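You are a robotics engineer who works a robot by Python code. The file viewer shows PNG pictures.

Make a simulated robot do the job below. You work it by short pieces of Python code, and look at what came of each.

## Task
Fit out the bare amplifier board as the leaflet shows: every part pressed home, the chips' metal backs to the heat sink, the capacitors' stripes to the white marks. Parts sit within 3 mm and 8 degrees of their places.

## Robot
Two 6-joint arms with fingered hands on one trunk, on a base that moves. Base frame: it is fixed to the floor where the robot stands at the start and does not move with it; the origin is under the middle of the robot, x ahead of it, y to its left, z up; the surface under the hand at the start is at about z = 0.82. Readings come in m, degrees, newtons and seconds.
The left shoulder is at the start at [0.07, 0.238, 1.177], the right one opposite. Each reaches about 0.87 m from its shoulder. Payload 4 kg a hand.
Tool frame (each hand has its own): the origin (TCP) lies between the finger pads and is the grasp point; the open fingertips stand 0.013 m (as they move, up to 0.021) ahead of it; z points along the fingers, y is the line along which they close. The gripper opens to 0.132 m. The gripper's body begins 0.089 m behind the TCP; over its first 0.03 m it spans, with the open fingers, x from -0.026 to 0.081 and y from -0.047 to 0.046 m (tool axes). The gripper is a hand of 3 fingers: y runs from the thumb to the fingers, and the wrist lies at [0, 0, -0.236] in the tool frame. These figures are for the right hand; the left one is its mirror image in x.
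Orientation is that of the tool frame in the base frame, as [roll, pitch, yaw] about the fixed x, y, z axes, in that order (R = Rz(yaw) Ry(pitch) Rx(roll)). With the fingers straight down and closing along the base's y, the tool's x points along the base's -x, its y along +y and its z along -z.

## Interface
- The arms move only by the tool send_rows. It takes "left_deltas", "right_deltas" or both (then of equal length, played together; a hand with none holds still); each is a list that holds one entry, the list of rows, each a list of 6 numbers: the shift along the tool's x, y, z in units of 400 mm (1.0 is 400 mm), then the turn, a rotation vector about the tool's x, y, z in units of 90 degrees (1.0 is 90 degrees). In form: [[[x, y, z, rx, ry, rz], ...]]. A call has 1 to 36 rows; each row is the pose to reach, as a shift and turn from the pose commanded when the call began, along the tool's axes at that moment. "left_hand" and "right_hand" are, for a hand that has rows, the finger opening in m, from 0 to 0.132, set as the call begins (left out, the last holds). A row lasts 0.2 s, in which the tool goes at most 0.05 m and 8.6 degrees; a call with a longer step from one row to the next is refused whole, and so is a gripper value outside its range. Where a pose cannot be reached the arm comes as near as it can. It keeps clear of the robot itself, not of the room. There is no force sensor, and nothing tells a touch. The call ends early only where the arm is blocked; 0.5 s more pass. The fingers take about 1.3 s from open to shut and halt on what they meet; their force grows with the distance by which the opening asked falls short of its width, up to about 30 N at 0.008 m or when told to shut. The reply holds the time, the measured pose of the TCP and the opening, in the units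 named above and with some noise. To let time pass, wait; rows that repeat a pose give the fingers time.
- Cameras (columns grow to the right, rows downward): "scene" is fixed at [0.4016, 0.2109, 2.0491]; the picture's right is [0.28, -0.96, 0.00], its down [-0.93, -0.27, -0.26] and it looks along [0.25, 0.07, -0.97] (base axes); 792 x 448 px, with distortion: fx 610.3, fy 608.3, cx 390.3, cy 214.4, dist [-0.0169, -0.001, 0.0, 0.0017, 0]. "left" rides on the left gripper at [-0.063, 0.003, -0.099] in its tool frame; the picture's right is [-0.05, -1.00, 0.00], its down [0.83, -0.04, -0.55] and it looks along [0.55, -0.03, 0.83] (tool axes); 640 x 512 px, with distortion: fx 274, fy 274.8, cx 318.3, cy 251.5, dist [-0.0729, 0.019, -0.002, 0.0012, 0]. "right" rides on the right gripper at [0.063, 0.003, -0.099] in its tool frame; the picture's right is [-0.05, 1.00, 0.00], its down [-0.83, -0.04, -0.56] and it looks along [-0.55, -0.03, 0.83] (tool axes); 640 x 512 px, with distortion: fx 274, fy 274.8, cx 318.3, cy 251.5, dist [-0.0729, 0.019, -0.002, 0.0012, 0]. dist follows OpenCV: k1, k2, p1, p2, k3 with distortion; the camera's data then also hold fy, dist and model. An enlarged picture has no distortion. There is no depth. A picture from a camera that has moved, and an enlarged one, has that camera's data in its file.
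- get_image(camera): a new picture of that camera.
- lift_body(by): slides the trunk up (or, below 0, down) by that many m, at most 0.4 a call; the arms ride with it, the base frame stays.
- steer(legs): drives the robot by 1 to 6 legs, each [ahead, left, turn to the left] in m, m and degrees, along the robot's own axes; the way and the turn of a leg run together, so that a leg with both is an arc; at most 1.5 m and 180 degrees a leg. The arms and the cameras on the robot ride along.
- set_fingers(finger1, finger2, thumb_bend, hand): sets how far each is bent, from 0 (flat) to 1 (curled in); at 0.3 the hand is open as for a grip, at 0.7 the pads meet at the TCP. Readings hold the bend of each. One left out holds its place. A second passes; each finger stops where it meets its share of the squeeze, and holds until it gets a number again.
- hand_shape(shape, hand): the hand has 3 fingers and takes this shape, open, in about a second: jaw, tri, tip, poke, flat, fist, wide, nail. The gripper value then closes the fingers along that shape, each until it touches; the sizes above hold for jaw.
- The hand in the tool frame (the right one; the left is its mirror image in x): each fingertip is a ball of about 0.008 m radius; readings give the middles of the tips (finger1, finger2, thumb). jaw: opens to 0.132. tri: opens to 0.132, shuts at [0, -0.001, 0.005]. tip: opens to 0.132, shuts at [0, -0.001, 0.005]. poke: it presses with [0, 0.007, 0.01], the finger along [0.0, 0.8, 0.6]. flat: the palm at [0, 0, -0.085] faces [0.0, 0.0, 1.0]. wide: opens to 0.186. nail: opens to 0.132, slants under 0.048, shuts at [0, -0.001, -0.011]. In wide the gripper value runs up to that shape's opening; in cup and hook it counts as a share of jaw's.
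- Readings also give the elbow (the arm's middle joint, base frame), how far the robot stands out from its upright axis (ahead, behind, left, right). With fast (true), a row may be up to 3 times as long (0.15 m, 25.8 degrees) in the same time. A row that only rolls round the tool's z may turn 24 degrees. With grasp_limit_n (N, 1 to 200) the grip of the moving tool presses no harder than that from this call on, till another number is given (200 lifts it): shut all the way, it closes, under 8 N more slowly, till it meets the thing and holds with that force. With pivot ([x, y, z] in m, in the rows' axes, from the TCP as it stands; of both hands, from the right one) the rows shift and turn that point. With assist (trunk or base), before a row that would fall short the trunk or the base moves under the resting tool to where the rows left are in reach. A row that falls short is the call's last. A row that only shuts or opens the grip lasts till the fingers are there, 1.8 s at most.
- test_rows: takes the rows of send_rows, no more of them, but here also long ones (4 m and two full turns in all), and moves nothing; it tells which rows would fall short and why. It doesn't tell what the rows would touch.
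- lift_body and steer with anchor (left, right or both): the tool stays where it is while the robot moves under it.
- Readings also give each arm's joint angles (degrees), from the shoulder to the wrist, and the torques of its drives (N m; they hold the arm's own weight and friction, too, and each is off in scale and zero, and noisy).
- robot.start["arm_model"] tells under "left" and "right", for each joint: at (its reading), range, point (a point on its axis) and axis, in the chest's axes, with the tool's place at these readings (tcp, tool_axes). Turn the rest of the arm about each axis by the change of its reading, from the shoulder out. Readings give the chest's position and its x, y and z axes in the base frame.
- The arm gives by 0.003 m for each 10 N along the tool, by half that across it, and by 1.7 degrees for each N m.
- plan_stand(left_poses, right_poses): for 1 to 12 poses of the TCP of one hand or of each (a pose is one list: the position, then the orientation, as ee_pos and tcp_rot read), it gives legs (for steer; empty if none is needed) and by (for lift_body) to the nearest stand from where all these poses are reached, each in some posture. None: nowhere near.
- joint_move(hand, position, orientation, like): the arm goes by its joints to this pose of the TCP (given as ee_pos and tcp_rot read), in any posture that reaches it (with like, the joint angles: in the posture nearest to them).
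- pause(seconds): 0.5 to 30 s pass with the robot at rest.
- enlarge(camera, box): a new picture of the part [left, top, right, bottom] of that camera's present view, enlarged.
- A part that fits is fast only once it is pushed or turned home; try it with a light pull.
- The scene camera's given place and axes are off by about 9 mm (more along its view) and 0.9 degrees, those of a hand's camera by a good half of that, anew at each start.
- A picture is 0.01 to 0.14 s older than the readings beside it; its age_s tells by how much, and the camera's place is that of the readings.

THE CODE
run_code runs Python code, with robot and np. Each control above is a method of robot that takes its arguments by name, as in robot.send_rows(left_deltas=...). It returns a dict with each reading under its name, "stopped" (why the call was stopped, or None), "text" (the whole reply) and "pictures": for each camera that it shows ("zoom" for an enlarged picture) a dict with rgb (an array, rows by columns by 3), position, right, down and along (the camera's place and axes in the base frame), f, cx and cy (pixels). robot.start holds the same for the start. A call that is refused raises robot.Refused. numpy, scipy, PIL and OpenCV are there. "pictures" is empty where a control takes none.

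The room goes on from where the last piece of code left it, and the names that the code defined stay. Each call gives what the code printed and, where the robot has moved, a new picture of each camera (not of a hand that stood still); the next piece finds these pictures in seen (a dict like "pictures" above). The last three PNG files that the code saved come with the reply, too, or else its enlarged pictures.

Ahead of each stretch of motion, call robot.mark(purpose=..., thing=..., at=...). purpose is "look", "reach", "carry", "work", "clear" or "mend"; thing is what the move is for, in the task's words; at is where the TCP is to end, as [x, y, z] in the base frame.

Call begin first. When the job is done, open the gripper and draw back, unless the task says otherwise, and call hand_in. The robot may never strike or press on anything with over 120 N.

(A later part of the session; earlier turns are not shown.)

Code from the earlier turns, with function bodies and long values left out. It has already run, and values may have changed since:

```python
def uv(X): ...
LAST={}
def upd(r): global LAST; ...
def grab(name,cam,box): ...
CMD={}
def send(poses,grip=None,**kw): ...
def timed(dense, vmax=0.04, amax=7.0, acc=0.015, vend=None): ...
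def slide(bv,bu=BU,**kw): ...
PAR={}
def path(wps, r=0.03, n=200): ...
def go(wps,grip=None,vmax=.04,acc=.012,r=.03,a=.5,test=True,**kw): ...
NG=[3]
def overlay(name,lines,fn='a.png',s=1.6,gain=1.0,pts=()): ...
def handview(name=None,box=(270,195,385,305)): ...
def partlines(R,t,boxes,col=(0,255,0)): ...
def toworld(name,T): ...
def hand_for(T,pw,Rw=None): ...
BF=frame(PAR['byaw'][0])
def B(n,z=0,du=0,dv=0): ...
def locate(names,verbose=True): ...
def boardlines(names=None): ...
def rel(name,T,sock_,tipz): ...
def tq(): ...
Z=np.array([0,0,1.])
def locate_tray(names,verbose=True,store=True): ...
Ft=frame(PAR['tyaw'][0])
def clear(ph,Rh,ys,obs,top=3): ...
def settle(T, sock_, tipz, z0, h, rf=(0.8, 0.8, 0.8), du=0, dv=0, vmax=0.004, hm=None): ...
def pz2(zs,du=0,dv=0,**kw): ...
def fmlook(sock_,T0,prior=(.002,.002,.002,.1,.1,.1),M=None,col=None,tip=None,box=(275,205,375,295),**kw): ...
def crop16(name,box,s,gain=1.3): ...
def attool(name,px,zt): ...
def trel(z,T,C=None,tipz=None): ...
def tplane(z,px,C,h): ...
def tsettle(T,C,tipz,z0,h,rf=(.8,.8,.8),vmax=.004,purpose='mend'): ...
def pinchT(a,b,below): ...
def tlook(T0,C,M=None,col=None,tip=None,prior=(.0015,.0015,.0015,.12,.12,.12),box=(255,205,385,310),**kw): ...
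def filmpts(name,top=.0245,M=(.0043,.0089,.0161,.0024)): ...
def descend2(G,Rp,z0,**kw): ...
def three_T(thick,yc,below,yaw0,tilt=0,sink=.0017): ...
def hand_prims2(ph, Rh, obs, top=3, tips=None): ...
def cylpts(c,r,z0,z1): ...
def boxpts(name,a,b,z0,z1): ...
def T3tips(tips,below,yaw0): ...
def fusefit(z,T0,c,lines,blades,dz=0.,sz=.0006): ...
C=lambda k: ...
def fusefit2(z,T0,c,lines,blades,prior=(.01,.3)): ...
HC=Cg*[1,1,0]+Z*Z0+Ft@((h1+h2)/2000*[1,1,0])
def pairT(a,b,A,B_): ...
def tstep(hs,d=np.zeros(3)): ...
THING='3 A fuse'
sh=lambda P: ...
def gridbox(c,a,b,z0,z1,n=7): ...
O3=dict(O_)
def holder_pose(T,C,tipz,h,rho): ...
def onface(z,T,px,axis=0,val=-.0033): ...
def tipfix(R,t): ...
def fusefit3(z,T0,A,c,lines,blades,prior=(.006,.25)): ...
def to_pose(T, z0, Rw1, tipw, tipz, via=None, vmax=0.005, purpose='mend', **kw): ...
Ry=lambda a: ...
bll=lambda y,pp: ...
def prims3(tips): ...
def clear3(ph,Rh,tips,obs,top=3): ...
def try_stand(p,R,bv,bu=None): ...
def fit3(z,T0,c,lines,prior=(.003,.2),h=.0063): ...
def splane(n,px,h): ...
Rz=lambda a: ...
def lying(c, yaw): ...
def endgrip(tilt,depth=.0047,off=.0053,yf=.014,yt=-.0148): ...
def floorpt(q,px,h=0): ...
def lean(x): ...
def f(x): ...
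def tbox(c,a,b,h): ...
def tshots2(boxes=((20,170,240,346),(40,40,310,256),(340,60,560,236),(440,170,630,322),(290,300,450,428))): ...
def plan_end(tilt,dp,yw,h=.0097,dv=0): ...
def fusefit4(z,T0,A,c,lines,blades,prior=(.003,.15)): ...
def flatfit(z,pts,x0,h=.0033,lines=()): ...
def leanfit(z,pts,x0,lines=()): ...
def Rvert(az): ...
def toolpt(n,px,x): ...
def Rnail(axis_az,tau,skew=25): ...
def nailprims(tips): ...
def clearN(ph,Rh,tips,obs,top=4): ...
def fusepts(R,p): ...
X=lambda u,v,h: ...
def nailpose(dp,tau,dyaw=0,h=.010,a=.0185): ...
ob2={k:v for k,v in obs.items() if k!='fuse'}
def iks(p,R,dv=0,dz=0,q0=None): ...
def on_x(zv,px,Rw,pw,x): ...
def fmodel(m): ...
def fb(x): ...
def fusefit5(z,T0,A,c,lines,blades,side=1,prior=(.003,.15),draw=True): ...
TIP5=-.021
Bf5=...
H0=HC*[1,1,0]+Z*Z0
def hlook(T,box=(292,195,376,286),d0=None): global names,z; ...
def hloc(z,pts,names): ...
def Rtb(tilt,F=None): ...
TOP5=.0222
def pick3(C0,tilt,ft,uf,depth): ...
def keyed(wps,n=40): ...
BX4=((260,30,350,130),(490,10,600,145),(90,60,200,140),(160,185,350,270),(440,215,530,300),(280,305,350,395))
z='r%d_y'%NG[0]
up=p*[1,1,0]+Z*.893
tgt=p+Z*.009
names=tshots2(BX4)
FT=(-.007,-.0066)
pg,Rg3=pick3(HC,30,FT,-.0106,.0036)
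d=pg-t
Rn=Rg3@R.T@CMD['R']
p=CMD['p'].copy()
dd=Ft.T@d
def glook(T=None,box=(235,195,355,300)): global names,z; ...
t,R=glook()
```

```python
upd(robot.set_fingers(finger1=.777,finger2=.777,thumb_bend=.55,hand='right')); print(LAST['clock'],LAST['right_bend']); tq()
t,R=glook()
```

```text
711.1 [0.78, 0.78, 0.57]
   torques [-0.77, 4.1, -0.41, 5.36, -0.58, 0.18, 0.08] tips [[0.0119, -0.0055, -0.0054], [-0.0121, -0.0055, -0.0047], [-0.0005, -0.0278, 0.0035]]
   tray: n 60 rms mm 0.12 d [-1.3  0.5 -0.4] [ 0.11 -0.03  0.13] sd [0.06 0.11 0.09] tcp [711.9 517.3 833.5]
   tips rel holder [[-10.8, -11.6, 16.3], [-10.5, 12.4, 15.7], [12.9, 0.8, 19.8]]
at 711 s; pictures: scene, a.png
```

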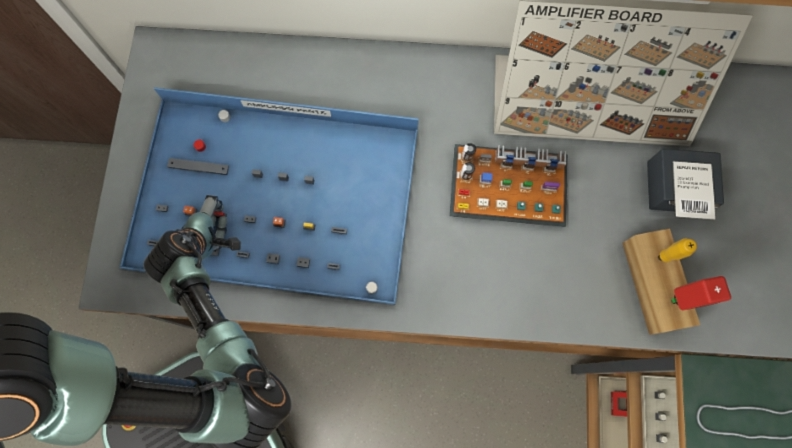

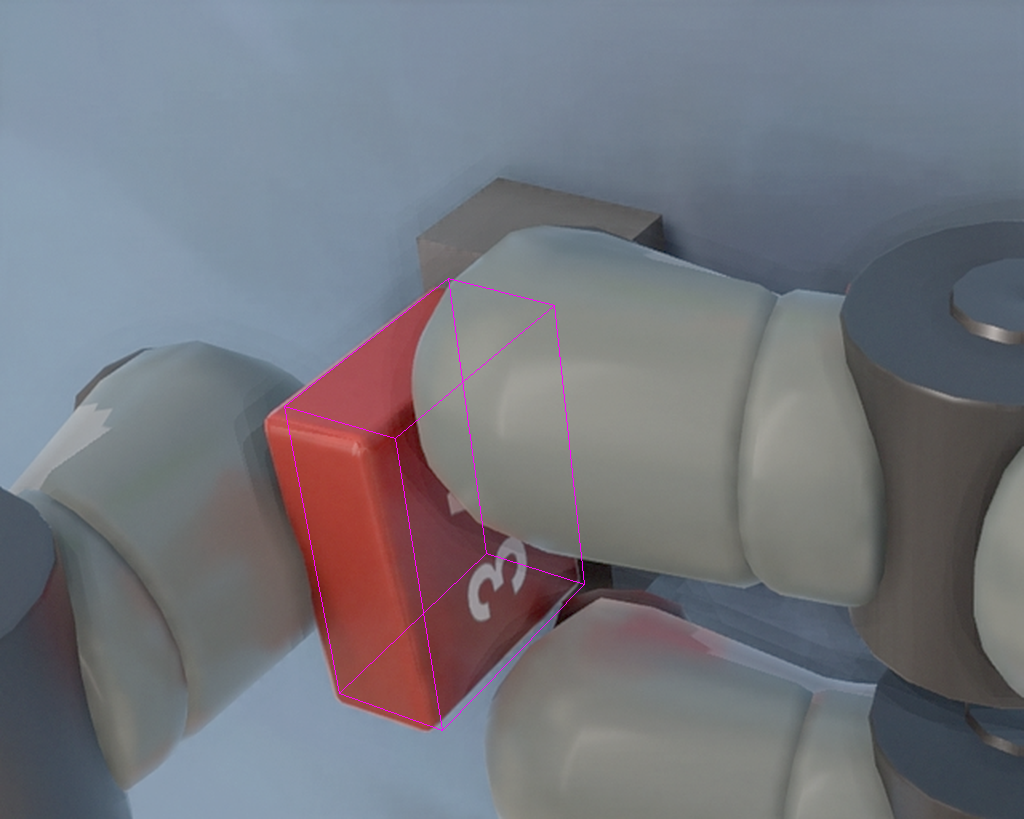

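```python
FT=(-.0055,-.005)
pg,Rg3=pick3(HC,25,FT,-.011,.0042)
d=pg-t; Rn=Rg3@R.T@CMD['R']; p=CMD['p'].copy(); print((Ft.T@d*1000).round(1))
go([(p+d,Rn)],vmax=.0012,acc=.001,a=0,test=False); print(LAST['right_bend']); tq()
t,R=glook()
```

```text
[-1.  -0.3  2.3]
t 712.2 tcp uvz [0.7114 0.5159 0.8367] rot [-154.8, 0.2, -80.1] w 0.0183 | base uv [0.2017 0.6711] phi 36.2 chest z 1.4239 | q [-31.3, 28.5, 0.0, 106.1, 4.2, -56.5, -125.3]
   err uvz mm [-0.1 -0.4  0.2] rot [ 0.05 -0.25  0.04]
[0.77, 0.77, 0.54]
   torques [0.11, 5.14, -0.4, 4.87, -0.29, 0.05, -0.01] tips [[0.0122, -0.0037, -0.0036], [-0.0126, -0.0038, -0.0046], [0.0002, -0.0348, 0.0039]]
   tray: n 70 rms mm 0.14 d [-2.   1.7 -1.2] [ 0.05  0.   -0.04] sd [0.06 0.09 0.09] tcp [709.4 517.6 835.5]
   tips rel holder [[-13.5, -11.7, 15.7], [-13.9, 13.1, 16.7], [17.8, 0.3, 22.2]]
at 712 s; pictures: scene, right, a.png
```

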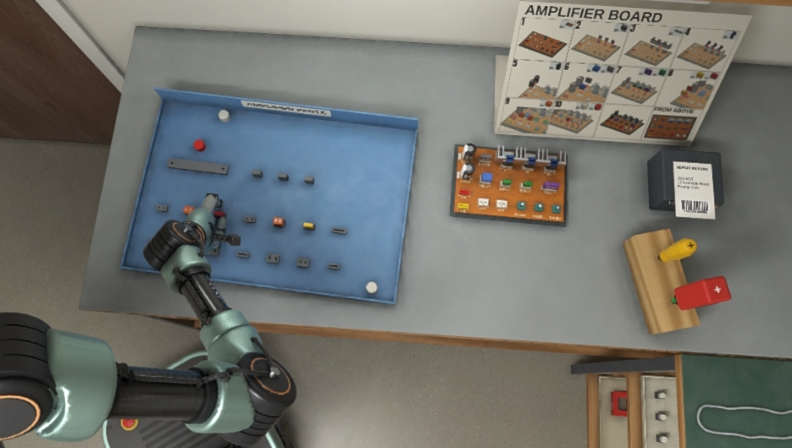

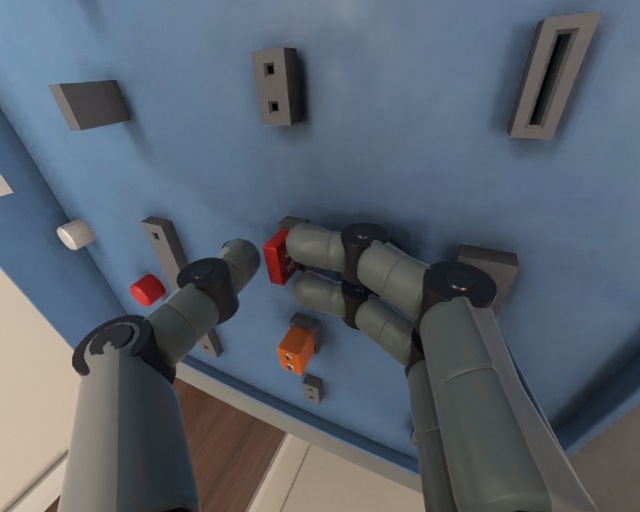

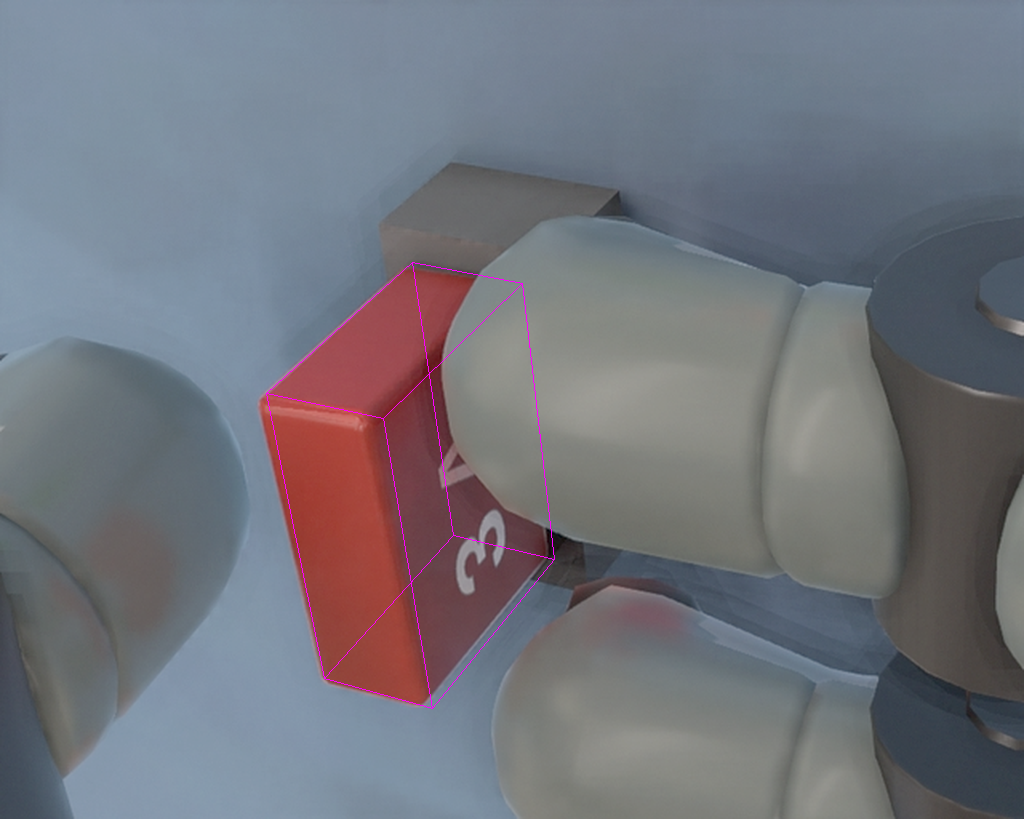

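```python
FT=(-.0048,-.0047)
pg,Rg3=pick3(HC,24.5,FT,-.0100,.0040)
d=pg-t; Rn=Rg3@R.T@CMD['R']; p=CMD['p'].copy(); print((Ft.T@d*1000).round(1))
go([(p+d,Rn)],vmax=.0012,acc=.001,a=0,test=False,grasp_limit_n=16); print(LAST['right_bend']); tq()
t,R=glook()
```

```text
[ 2.9 -0.6  1. ]
t 713.3 tcp uvz [0.7148 0.5171 0.8366] rot [-155.9, 0.1, -80.1] w 0.0183 | base uv [0.2017 0.6711] phi 36.2 chest z 1.4239 | q [-30.5, 29.3, 0.0, 105.8, 6.1, -57.6, -126.0]
   err uvz mm [ 0.4  1.4 -0.9] rot [ 0.21  0.15 -0.02]
[0.77, 0.77, 0.54]
   torques [0.12, 5.16, -0.34, 4.98, -0.27, 0.06, 0.01] tips [[0.0122, -0.0037, -0.0036], [-0.0126, -0.0038, -0.0046], [0.0002, -0.0348, 0.0039]]
   tray: n 69 rms mm 0.13 d [-2.5  0.4 -0.1] [ 0.   -0.   -0.05] sd [0.06 0.09 0.09] tcp [712.3 517.4 836.5]
   tips rel holder [[-10.5, -11.8, 16.7], [-10.8, 13.0, 17.7], [21.0, 0.2, 22.5]]
at 713 s; pictures: scene, right, a.png
```

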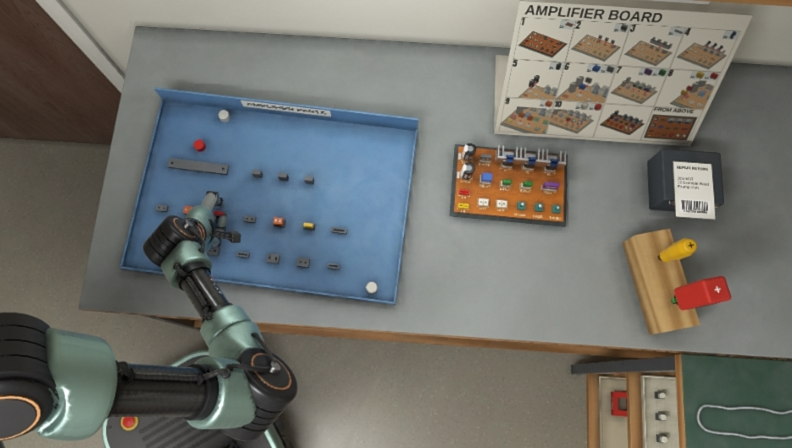

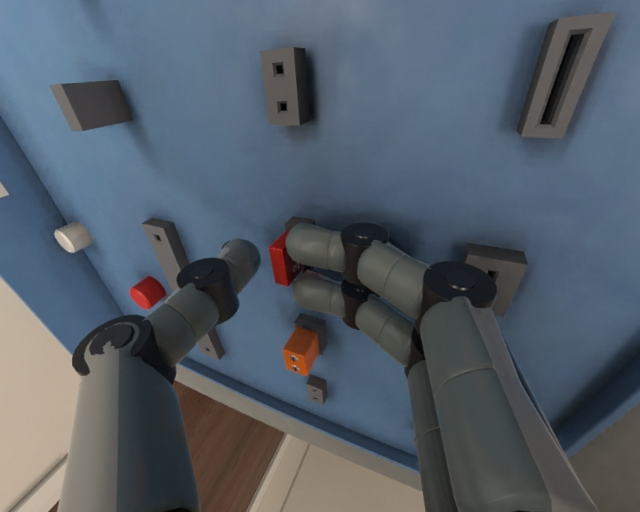

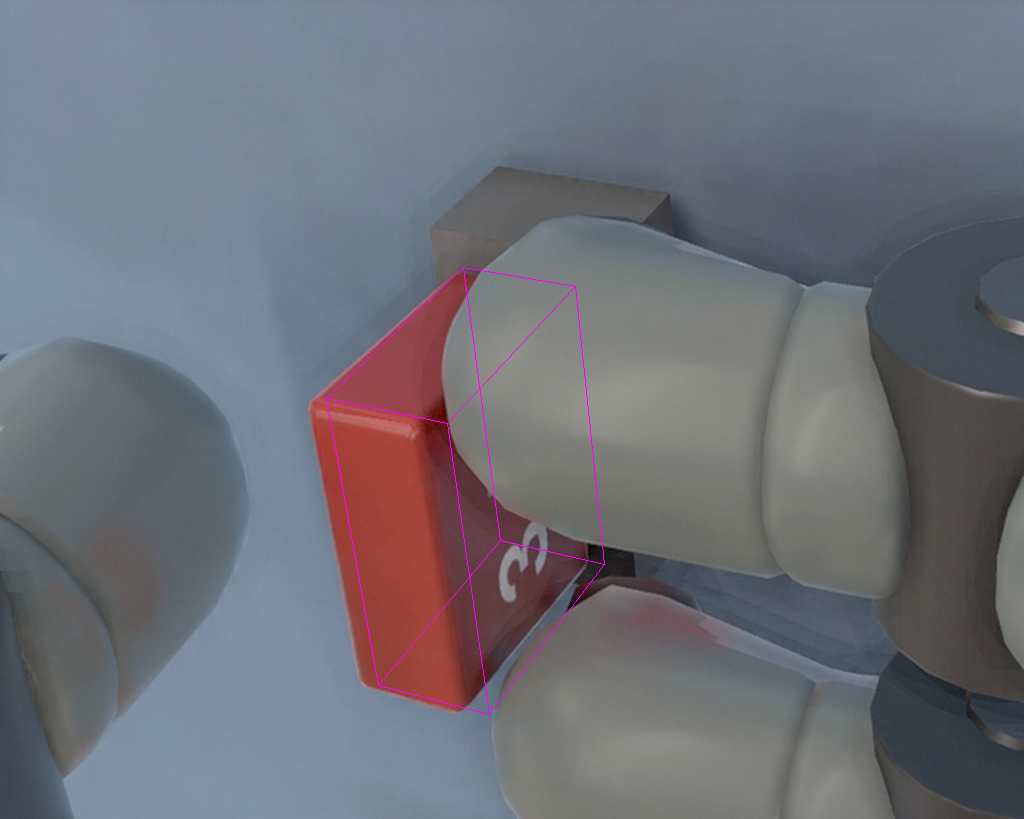

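```python
upd(robot.set_fingers(finger1=.78,finger2=.78,thumb_bend=.622,hand='right')); print(LAST['clock'],LAST['right_bend']); tq()
t,R=glook()
```

```text
714.7 [0.78, 0.77, 0.63]
   torques [0.13, 5.24, -0.4, 4.52, -0.69, 0.17, 0.07] tips [[0.0116, -0.0049, -0.0055], [-0.0121, -0.0038, -0.0053], [0.0005, -0.0237, 0.0045]]
   tray: n 74 rms mm 0.14 d [-2.2  0.5  0.1] [ 0.05 -0.01 -0.05] sd [0.06 0.09 0.09] tcp [712.1 517.3 837.2]
   tips rel holder [[-10.4, -11.3, 19.6], [-11.3, 12.4, 19.0], [10.9, -0.2, 18.1]]
at 715 s; pictures: scene, right, a.png
```

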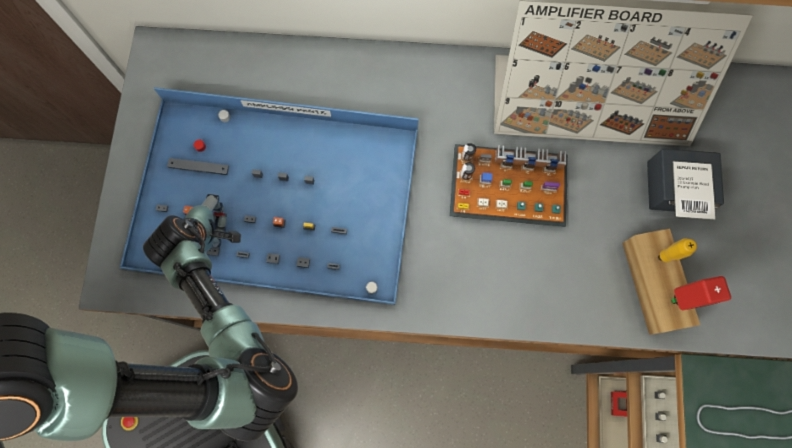

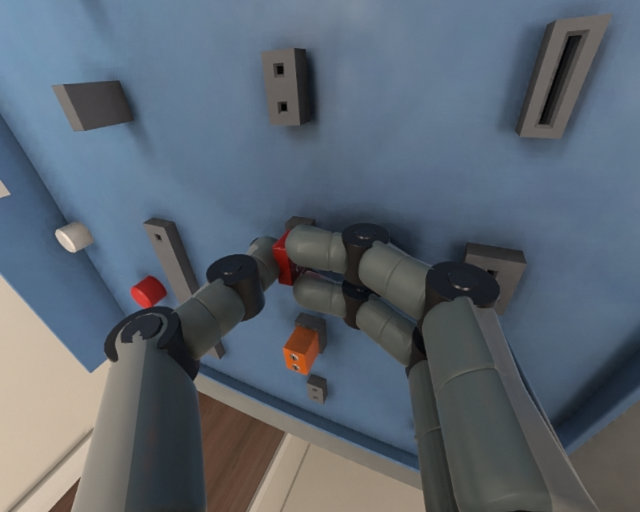

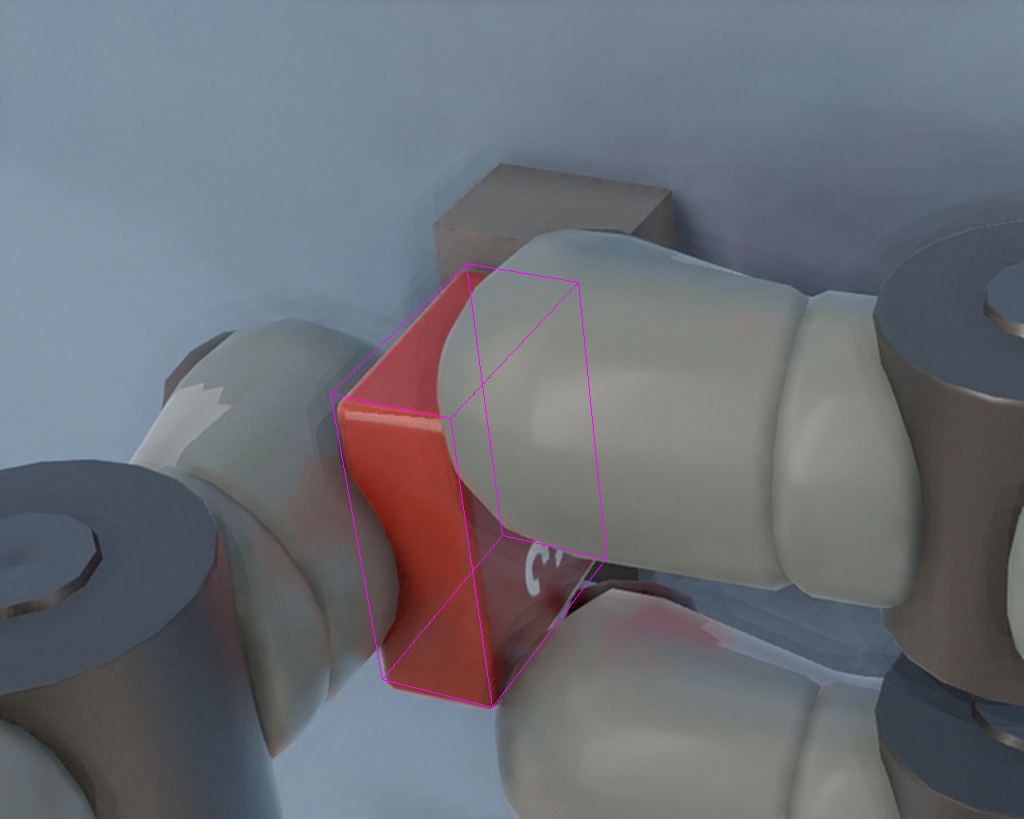

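```python
upd(robot.set_fingers(thumb_bend=.645,hand='right')); print(LAST['clock'],LAST['right_bend']); tq()
t,R=glook()
```

```text
715.5 [0.77, 0.77, 0.64]
   torques [-0.57, 5.19, -0.38, 4.2, -0.23, 0.07, 0.09] tips [[0.0114, -0.0026, -0.0045], [-0.0119, -0.0027, -0.0036], [0.0003, -0.0206, 0.0057]]
   tray: n 70 rms mm 0.13 d [-2.   1.7  0.4] [-0.02 -0.   -0.02] sd [0.06 0.09 0.1 ] tcp [712.4 517.2 837.8]
   tips rel holder [[-11.7, -11.2, 18.3], [-11.3, 12.1, 17.6], [8.9, -0.1, 16.4]]
at 716 s; pictures: scene, a.png
```

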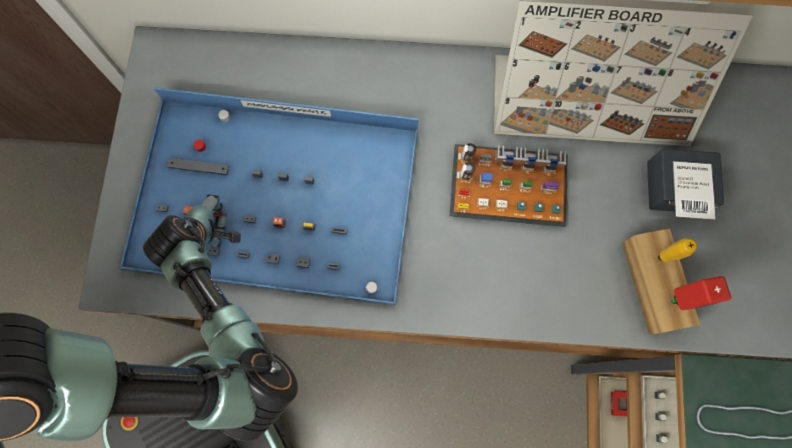

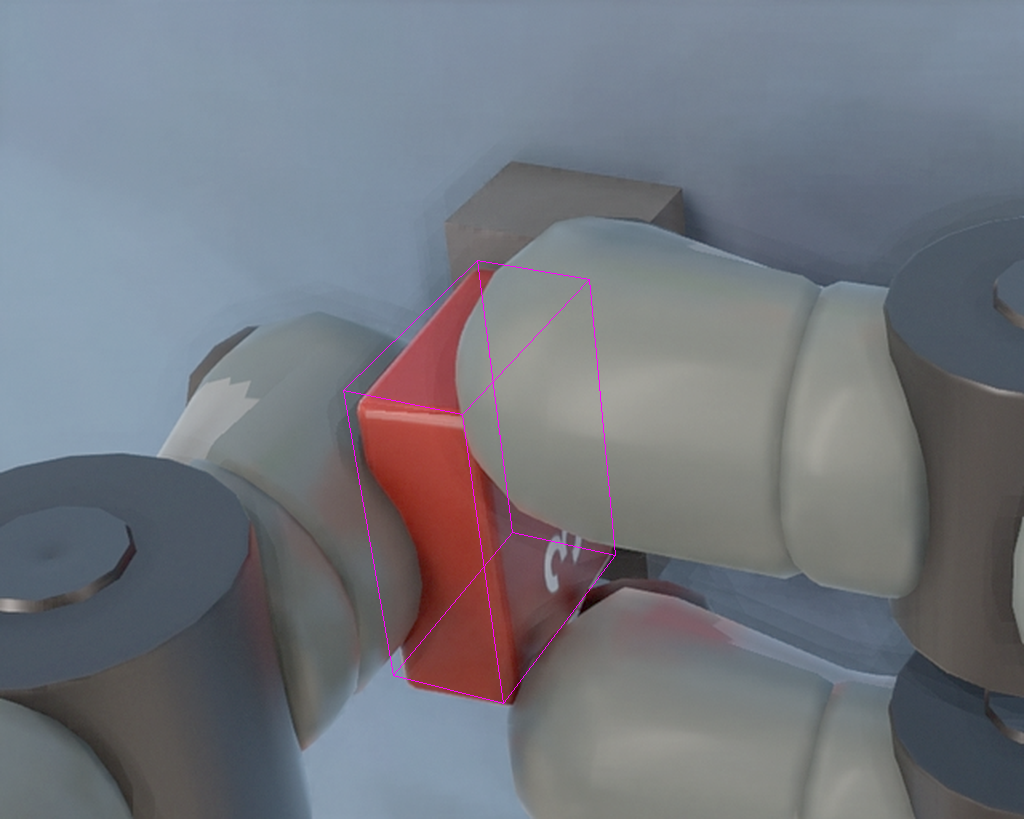

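```python
upd(robot.set_fingers(thumb_bend=.66,hand='right')); print(LAST['clock'],LAST['right_bend']); tq()
t,R=glook()
```

```text
716.4 [0.77, 0.77, 0.65]
   torques [-0.29, 4.65, -0.32, 4.14, -0.38, 0.09, 0.01] tips [[0.0114, -0.0026, -0.0045], [-0.0121, -0.0041, -0.0045], [-0.0001, -0.0207, 0.0069]]
   tray: n 70 rms mm 0.13 d [-2.   1.7  0.5] [ 0.02 -0.   -0.03] sd [0.06 0.09 0.1 ] tcp [712.1 517.1 837.9]
   tips rel holder [[-12.1, -11.2, 18.4], [-10.7, 12.3, 19.1], [9.1, 0.2, 15.5]]
at 716 s; pictures: scene, a.png
```

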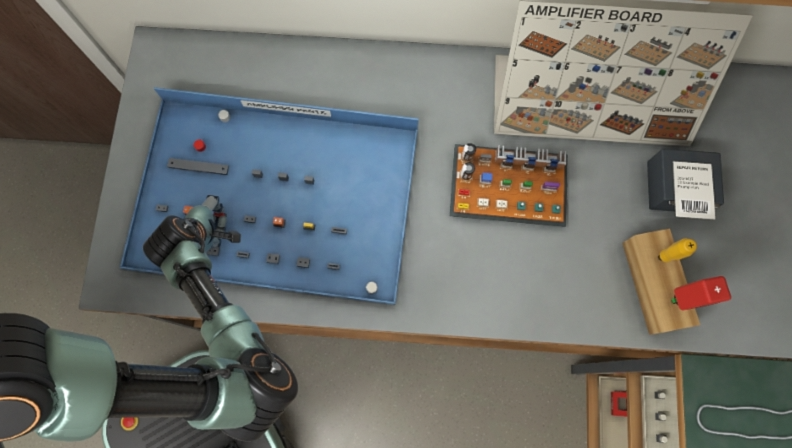

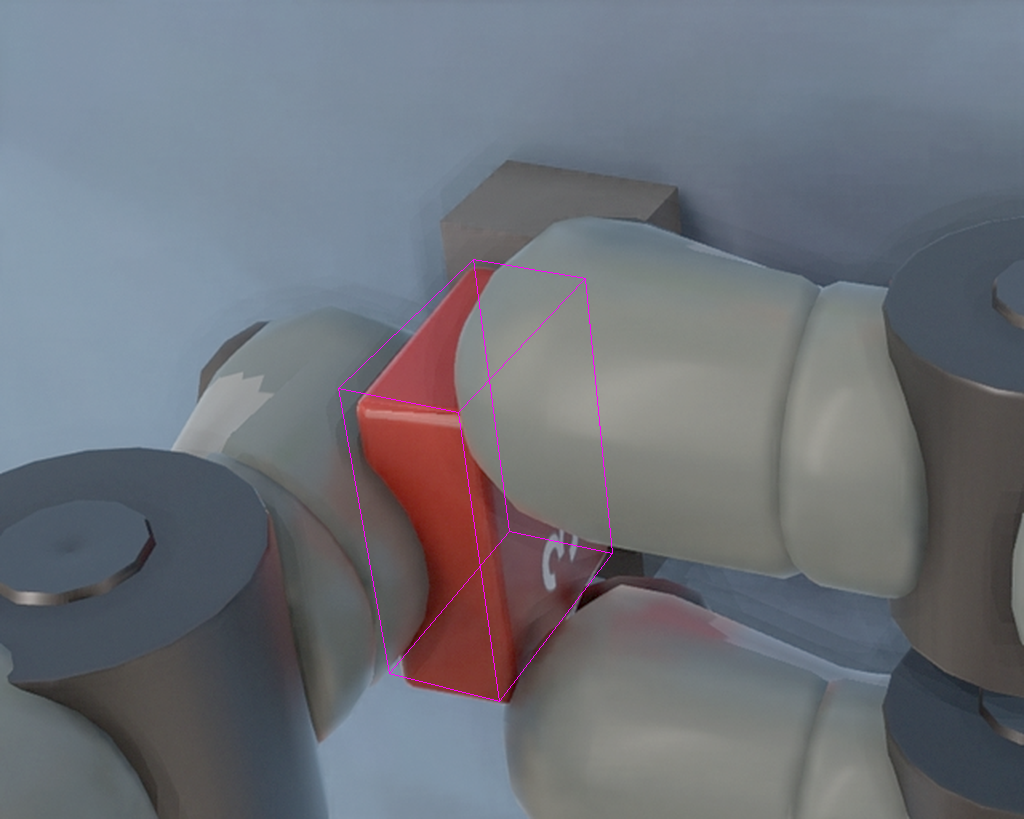

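```python
T_free=list(LAST['right_joint torques'])
Rw=Ft@Ry(-3.5); pw=H0+Ft@[-.0011,0,TOP5]; Tg3=(R.T@Rw,R.T@(pw-t))
p=CMD['p'].copy(); Rc=CMD['R']; d=Ft@[.0008,0,0]
robot.mark(purpose='carry',thing=THING,at=list(p+Z*.02))
send([(p+d*min(1,(k+1)/2)+Z*h,Rc) for k,h in enumerate((.001,.0025,.0045,.007,.010,.014,.018,.02))]); tq()
t,R=glook(Tg3)
```

```text
t 718.5 tcp uvz [0.7163 0.5156 0.8578] rot [-155.9, 0.1, -80.1] w 0.0074 | base uv [0.2017 0.6711] phi 36.2 chest z 1.4239 | q [-31.8, 32.6, 0.0, 109.7, 7.8, -60.2, -123.7]
   err uvz mm [ 1.2 -0.   0.3] rot [ 0.21  0.15 -0.02]
   torques [0.24, 5.35, -0.42, 5.15, -0.3, 0.02, 0.01] tips [[0.0114, -0.0026, -0.0045], [-0.0122, -0.0026, -0.0034], [-0.0001, -0.0207, 0.0069]]
   tray: n 78 rms mm 0.14 d [-1.9  1.3 -1.3] [ 0.01  0.01 -0.08] sd [0.09 0.08 0.11] tcp [714.5 516.9 856.5]
   tips rel holder [[-9.7, -11.4, 37.0], [-9.2, 12.2, 36.0], [11.5, 0.1, 34.0]]
at 718 s; pictures: scene, right, a.png
```

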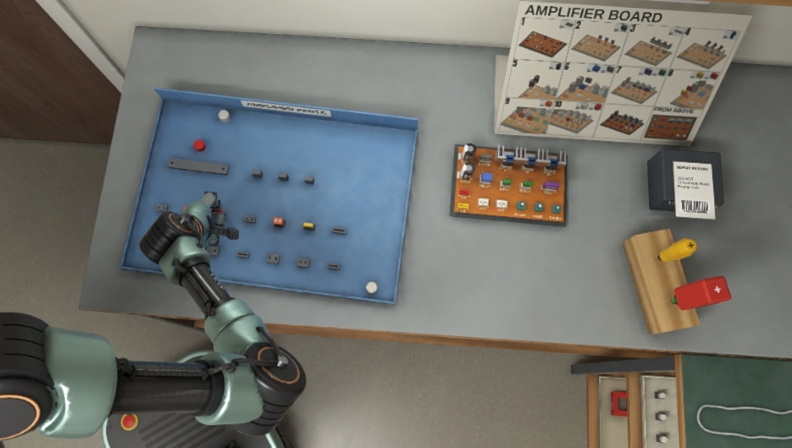

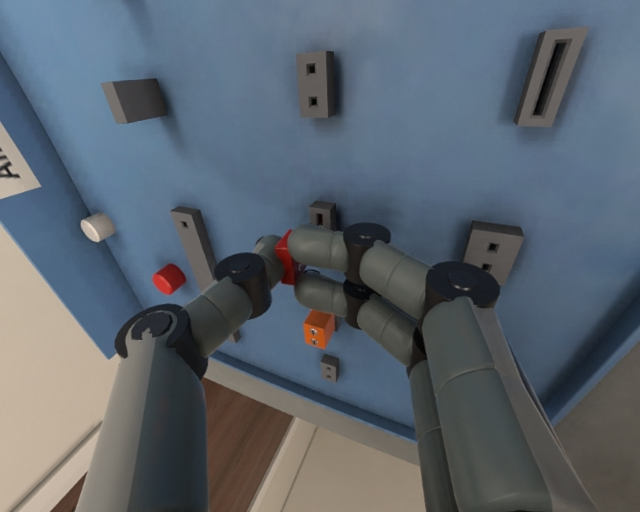

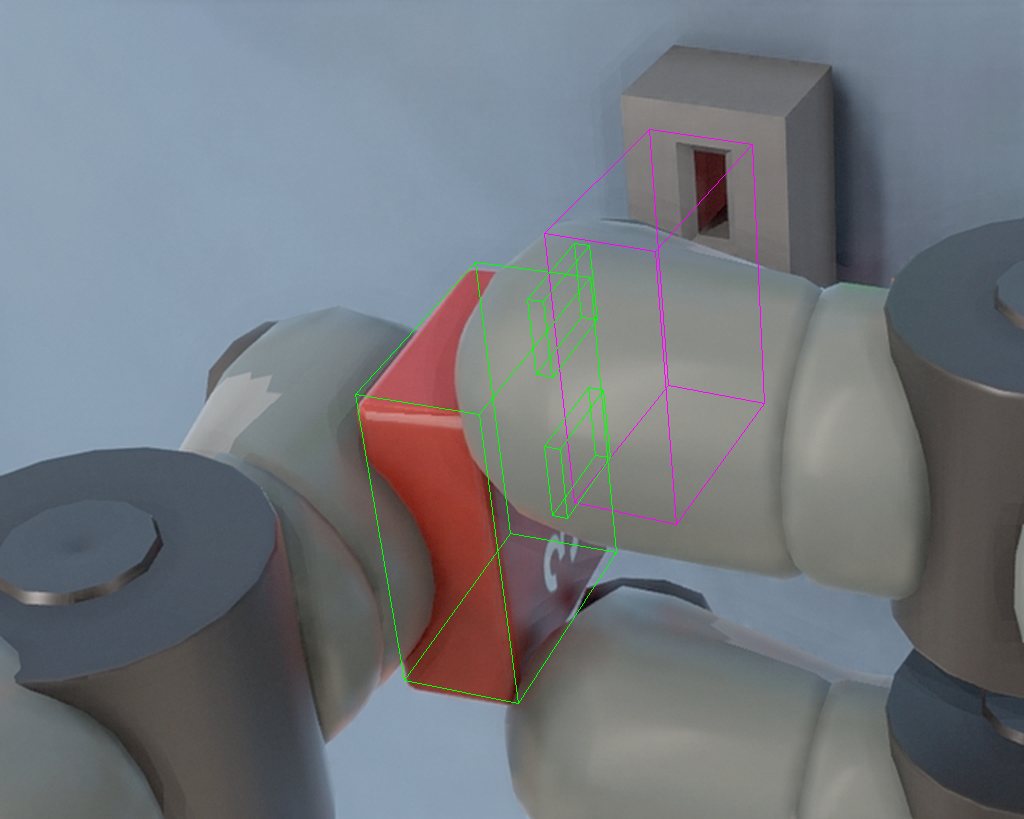

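```python
Tg3=fusefit5(z,Tg3,[None]*4,{'t+-':(357,402),'b+-':(473,268),'t-+':(515,705),'t++':(406,686)},[('t+-','b+-',[(372,386),(440,306)]),('t--','t-+',[(492,525),(512,680)]),('t-+','b-+',[(530,680),(572,618)]),('t++','t-+',[(430,692),(495,702)])],[None]*4,prior=(.001,.05))
trel(z,Tg3,HC,TIP5)
tips3=[[.012,-.0027,-.004],[-.012,-.0027,-.004],[0,-.0207,.0065]]
ph,Rh=hand_for(Tg3,B('F3',.0223),BF); print(uv(ph),'tilt',np.degrees(np.arccos(-Rh[2,2])),clear3(ph,Rh,tips3,O3,5))
for bv in (.12,.15,.18,.21):
    print(bv,[iks(ph+Z*h,Rh,bv-.671,0,[-20,10,0,100,0,-60,-130])[0].round(0) for h in (0,.07)])
```

```text
res [-0.4  0.1 -0.2  0.4  0.5  1.  -1.7 -1.1  0.6 -0.1  0.5  0.3 -1.3 -0.1  1.2 -0.4 -0.8 -0.2  0.7  0.2  0.1  0.2]
t mm [ -0.7 -14.3  -2.8] sd [0.3 0.1 0.4] rot sd [0.5 0.6 0.3]
[array([-11.5, -12.2,  -2.5]), array([-11.3,  11.4,  -3.4]), array([ 9.3, -0.5, -6.9])]
   tip rel holder mm [ 3.2  0.6 19.3] rot [-0.1 -4.1 -0.6]
[0.8097 0.0178 0.8515] tilt 20.000047536532485 [(2.0, 'CP2', 'th mid'), (6.7, 'board', 'th tip'), (8.0, 'F1s', 'f2 tip'), (12.1, 'O1s', 'f1 tip'), (20.7, 'table', 'th tip')]
0.12 [array([  -8.,   27.,    0.,   92.,   14.,  -67., -140.]), array([ -10.,   34.,    0.,  104.,   20.,  -77., -135.])]
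0.15 [array([ -12.,   32.,    0.,   92.,   19.,  -65., -139.]), array([ -15.,   41.,    0.,  105.,   25.,  -73., -132.])]
0.18 [array([ -15.,   37.,    0.,   93.,   23.,  -61., -138.]), array([ -20.,   49.,    0.,  105.,   30.,  -67., -129.])]
0.21 [array([ -19.,   42.,    0.,   92.,   27.,  -57., -137.]), array([ -26.,   57.,    0.,  105.,   35.,  -60., -125.])]
at 718 s; pictures: a.png
```

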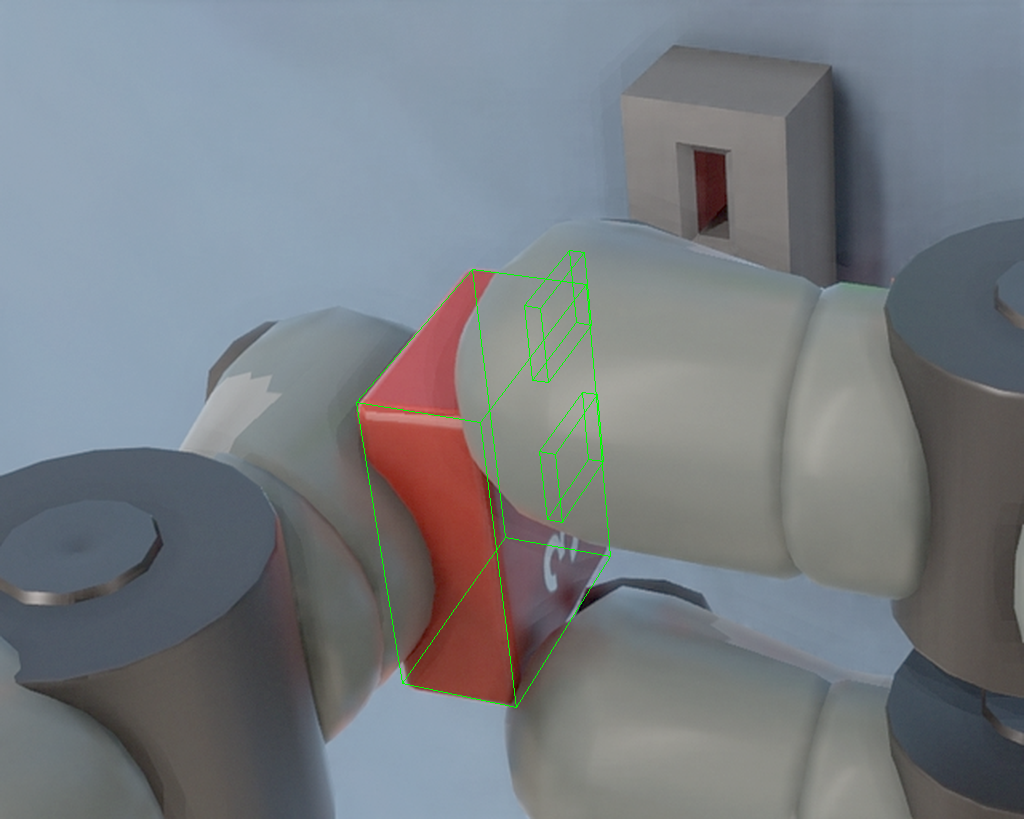

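```python
ph,Rh=hand_for(Tg3,B('F3',.008+.011-TIP5),BF)
robot.mark(purpose='carry',thing=THING,at=list(ph))
go([(CMD['p']*[1,1,0]+Z*.897,Rh)],vmax=.018,acc=.005,a=0,test=False)
slide(.17)
wps=[(ph+BF@[-.008,0,.012],Rh),(ph+BF@[-.0015,0,0],Rh)]
poses=timed(path(wps,.01),vmax=.022,acc=.005); print([clear3(a,b,tips3,O3,1)[0] for a,b in poses][-5:])
go(wps,vmax=.022,acc=.005,r=.01,a=0); tq()
```

```text
t 719.9 tcp uvz [0.7154 0.5163 0.8962] rot [-159.8, 0.1, -78.0] w 0.0074 | base uv [0.2017 0.6711] phi 36.2 chest z 1.4239 | q [-33.5, 43.2, 0.0, 116.3, 18.2, -65.5, -120.8]
   err uvz mm [ 0.3  0.7 -0.8] rot [-0.15 -0.2   0.12]
t 723.1 tcp uvz [0.712  0.0061 0.8965] rot [-159.8, 0.2, -78.0] w 0.0074 | base uv [0.1968 0.1573] phi 36.0 chest z 1.4238 | q [-33.7, 43.5, 0.0, 116.3, 18.5, -65.2, -120.6]
[(32.8, 'F1s', 'th tip'), (24.4, 'CP2', 'th tip'), (13.0, 'CP2', 'th tip'), (8.4, 'CP2', 'th tip'), (7.0, 'CP2', 'th tip')]
t 725.2 tcp uvz [0.8072 0.0156 0.8696] rot [-160.0, 0.3, -78.1] w 0.0074 | base uv [0.1968 0.157 ] phi 36.0 chest z 1.4247 | q [-14.5, 36.8, 0.0, 96.1, 22.5, -64.9, -136.9]
   err uvz mm [-1.  -2.2  0.4] rot [ 0.05 -0.    0.02]
   torques [3.87, 7.27, -0.3, 4.48, -0.38, 0.23, 0.04] tips [[0.0114, -0.0026, -0.0045], [-0.0122, -0.0026, -0.0034], [-0.0001, -0.0207, 0.0069]]
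at 725 s; pictures: scene, right, left
```

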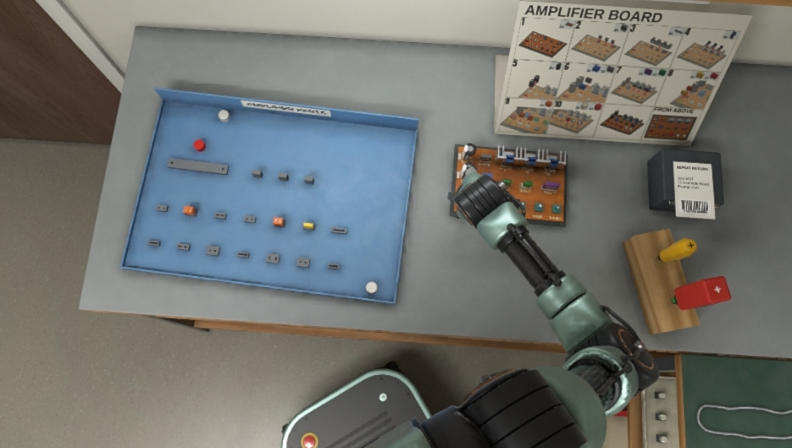

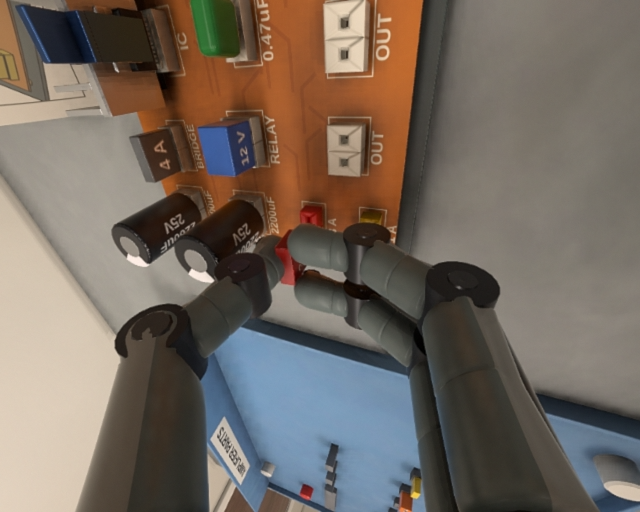

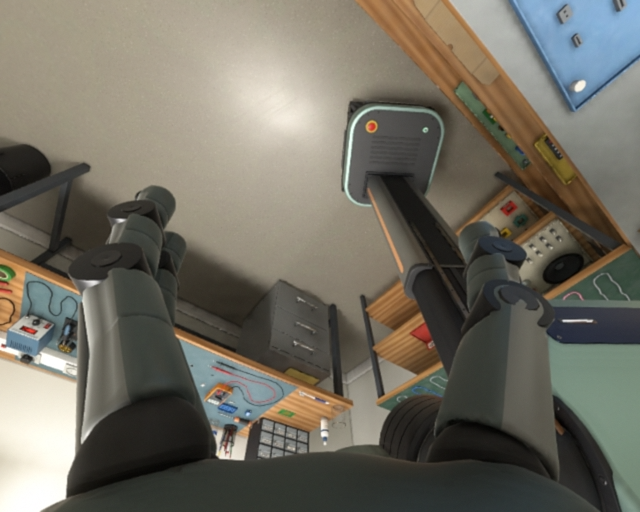

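```python
def shots3(boxes=((215,95,395,239),(225,0,405,110),(130,60,300,200))):
    NG[0]+=1; g='r%d'%NG[0]; names=[handview(g+'_a',(250,170,400,290))]
    for i,b in enumerate(boxes): grab(g+'_t%d'%i,'right',list(b)); names.append(g+'_t%d'%i)
    return names
def look3(T,sock_,tipz=TIP5,boxes=Bf5,box=(235,190,355,300),keep=True):
    global names,z
    prev=PAR['d'+names[0].split('_')[0]].copy() if keep else np.zeros(6)
    names=shots3(); PAR['d'+names[0].split('_')[0]]=prev; t,R=locate(names); e,rv=rel(names[0],T,sock_,tipz); z=names[0][:-1]+'z'
    grab(z,'right',list(box)); overlay(z,boardlines([sock_])+partlines(*toworld(z,T),boxes),'a.png',gain=1.5); return e,rv
e,rv=look3(Tg3,'F3',keep=False)
overlay(names[1],boardlines(['F3','F1','O1','RL','CP2']),'b.png',gain=1.3)
```

```text
located: n 161 rms mm 0.11 d [ 0.8  1.2 -0.6] [ 0.18 -0.18  0.01] sd [0.04 0.06 0.1 ] tcp [808.   16.8 869. ]
   tip rel socket mm [-1.7 -1.  18.9] rot [ 0.2 -0.2  0. ]
at 725 s; pictures: a.png, b.png
```

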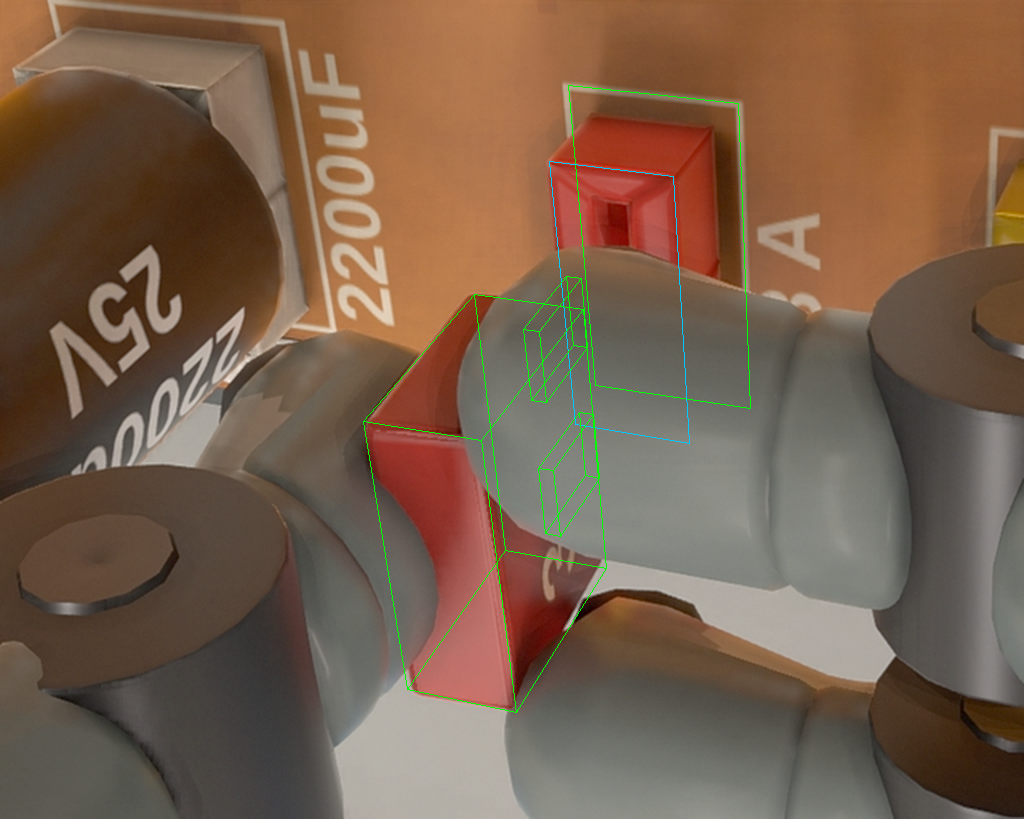

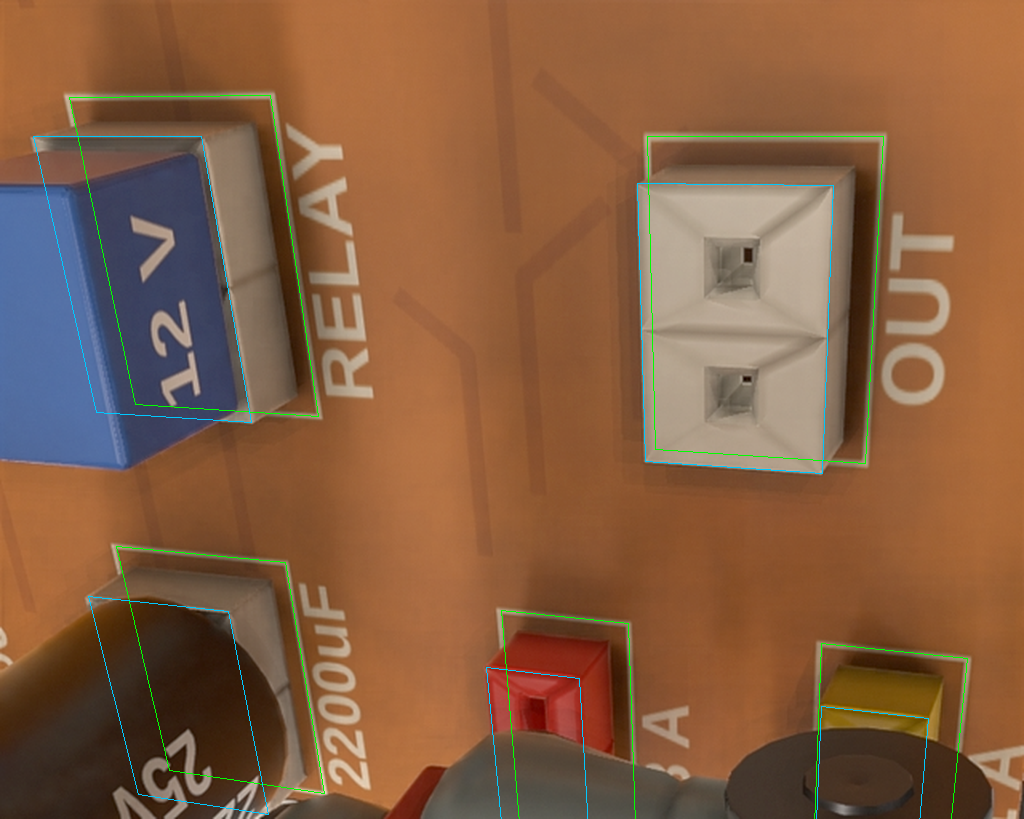

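```python
settle(Tg3,'F3',TIP5,z,.0093)
e,rv=look3(Tg3,'F3'); tq()
```

```text
t 726.5 tcp uvz [0.81   0.0178 0.8589] rot [-160.0, 0.3, -78.0] w 0.0074 | base uv [0.1968 0.157 ] phi 36.0 chest z 1.4247 | q [-13.6, 35.2, 0.0, 93.8, 21.5, -63.7, -138.2]
   err uvz mm [ 0.1 -1.  -0.8] rot [ 0.23 -0.14  0.15]
   located: n 134 rms mm 0.1 d [-0.3 -0.4 -0.3] [ 0.12 -0.17 -0.11] sd [0.05 0.06 0.14] tcp [809.7  17.5 858.6]
   tip rel socket mm [ 0.1 -0.3  8.4] rot [ 0.2 -0.2  0. ]
   torques [3.4, 8.09, -0.2, 4.82, -0.34, 0.13, 0.1] tips [[0.0114, -0.0026, -0.0045], [-0.0122, -0.0026, -0.0034], [-0.0001, -0.0207, 0.0069]]
at 726 s; pictures: scene, right, a.png
```

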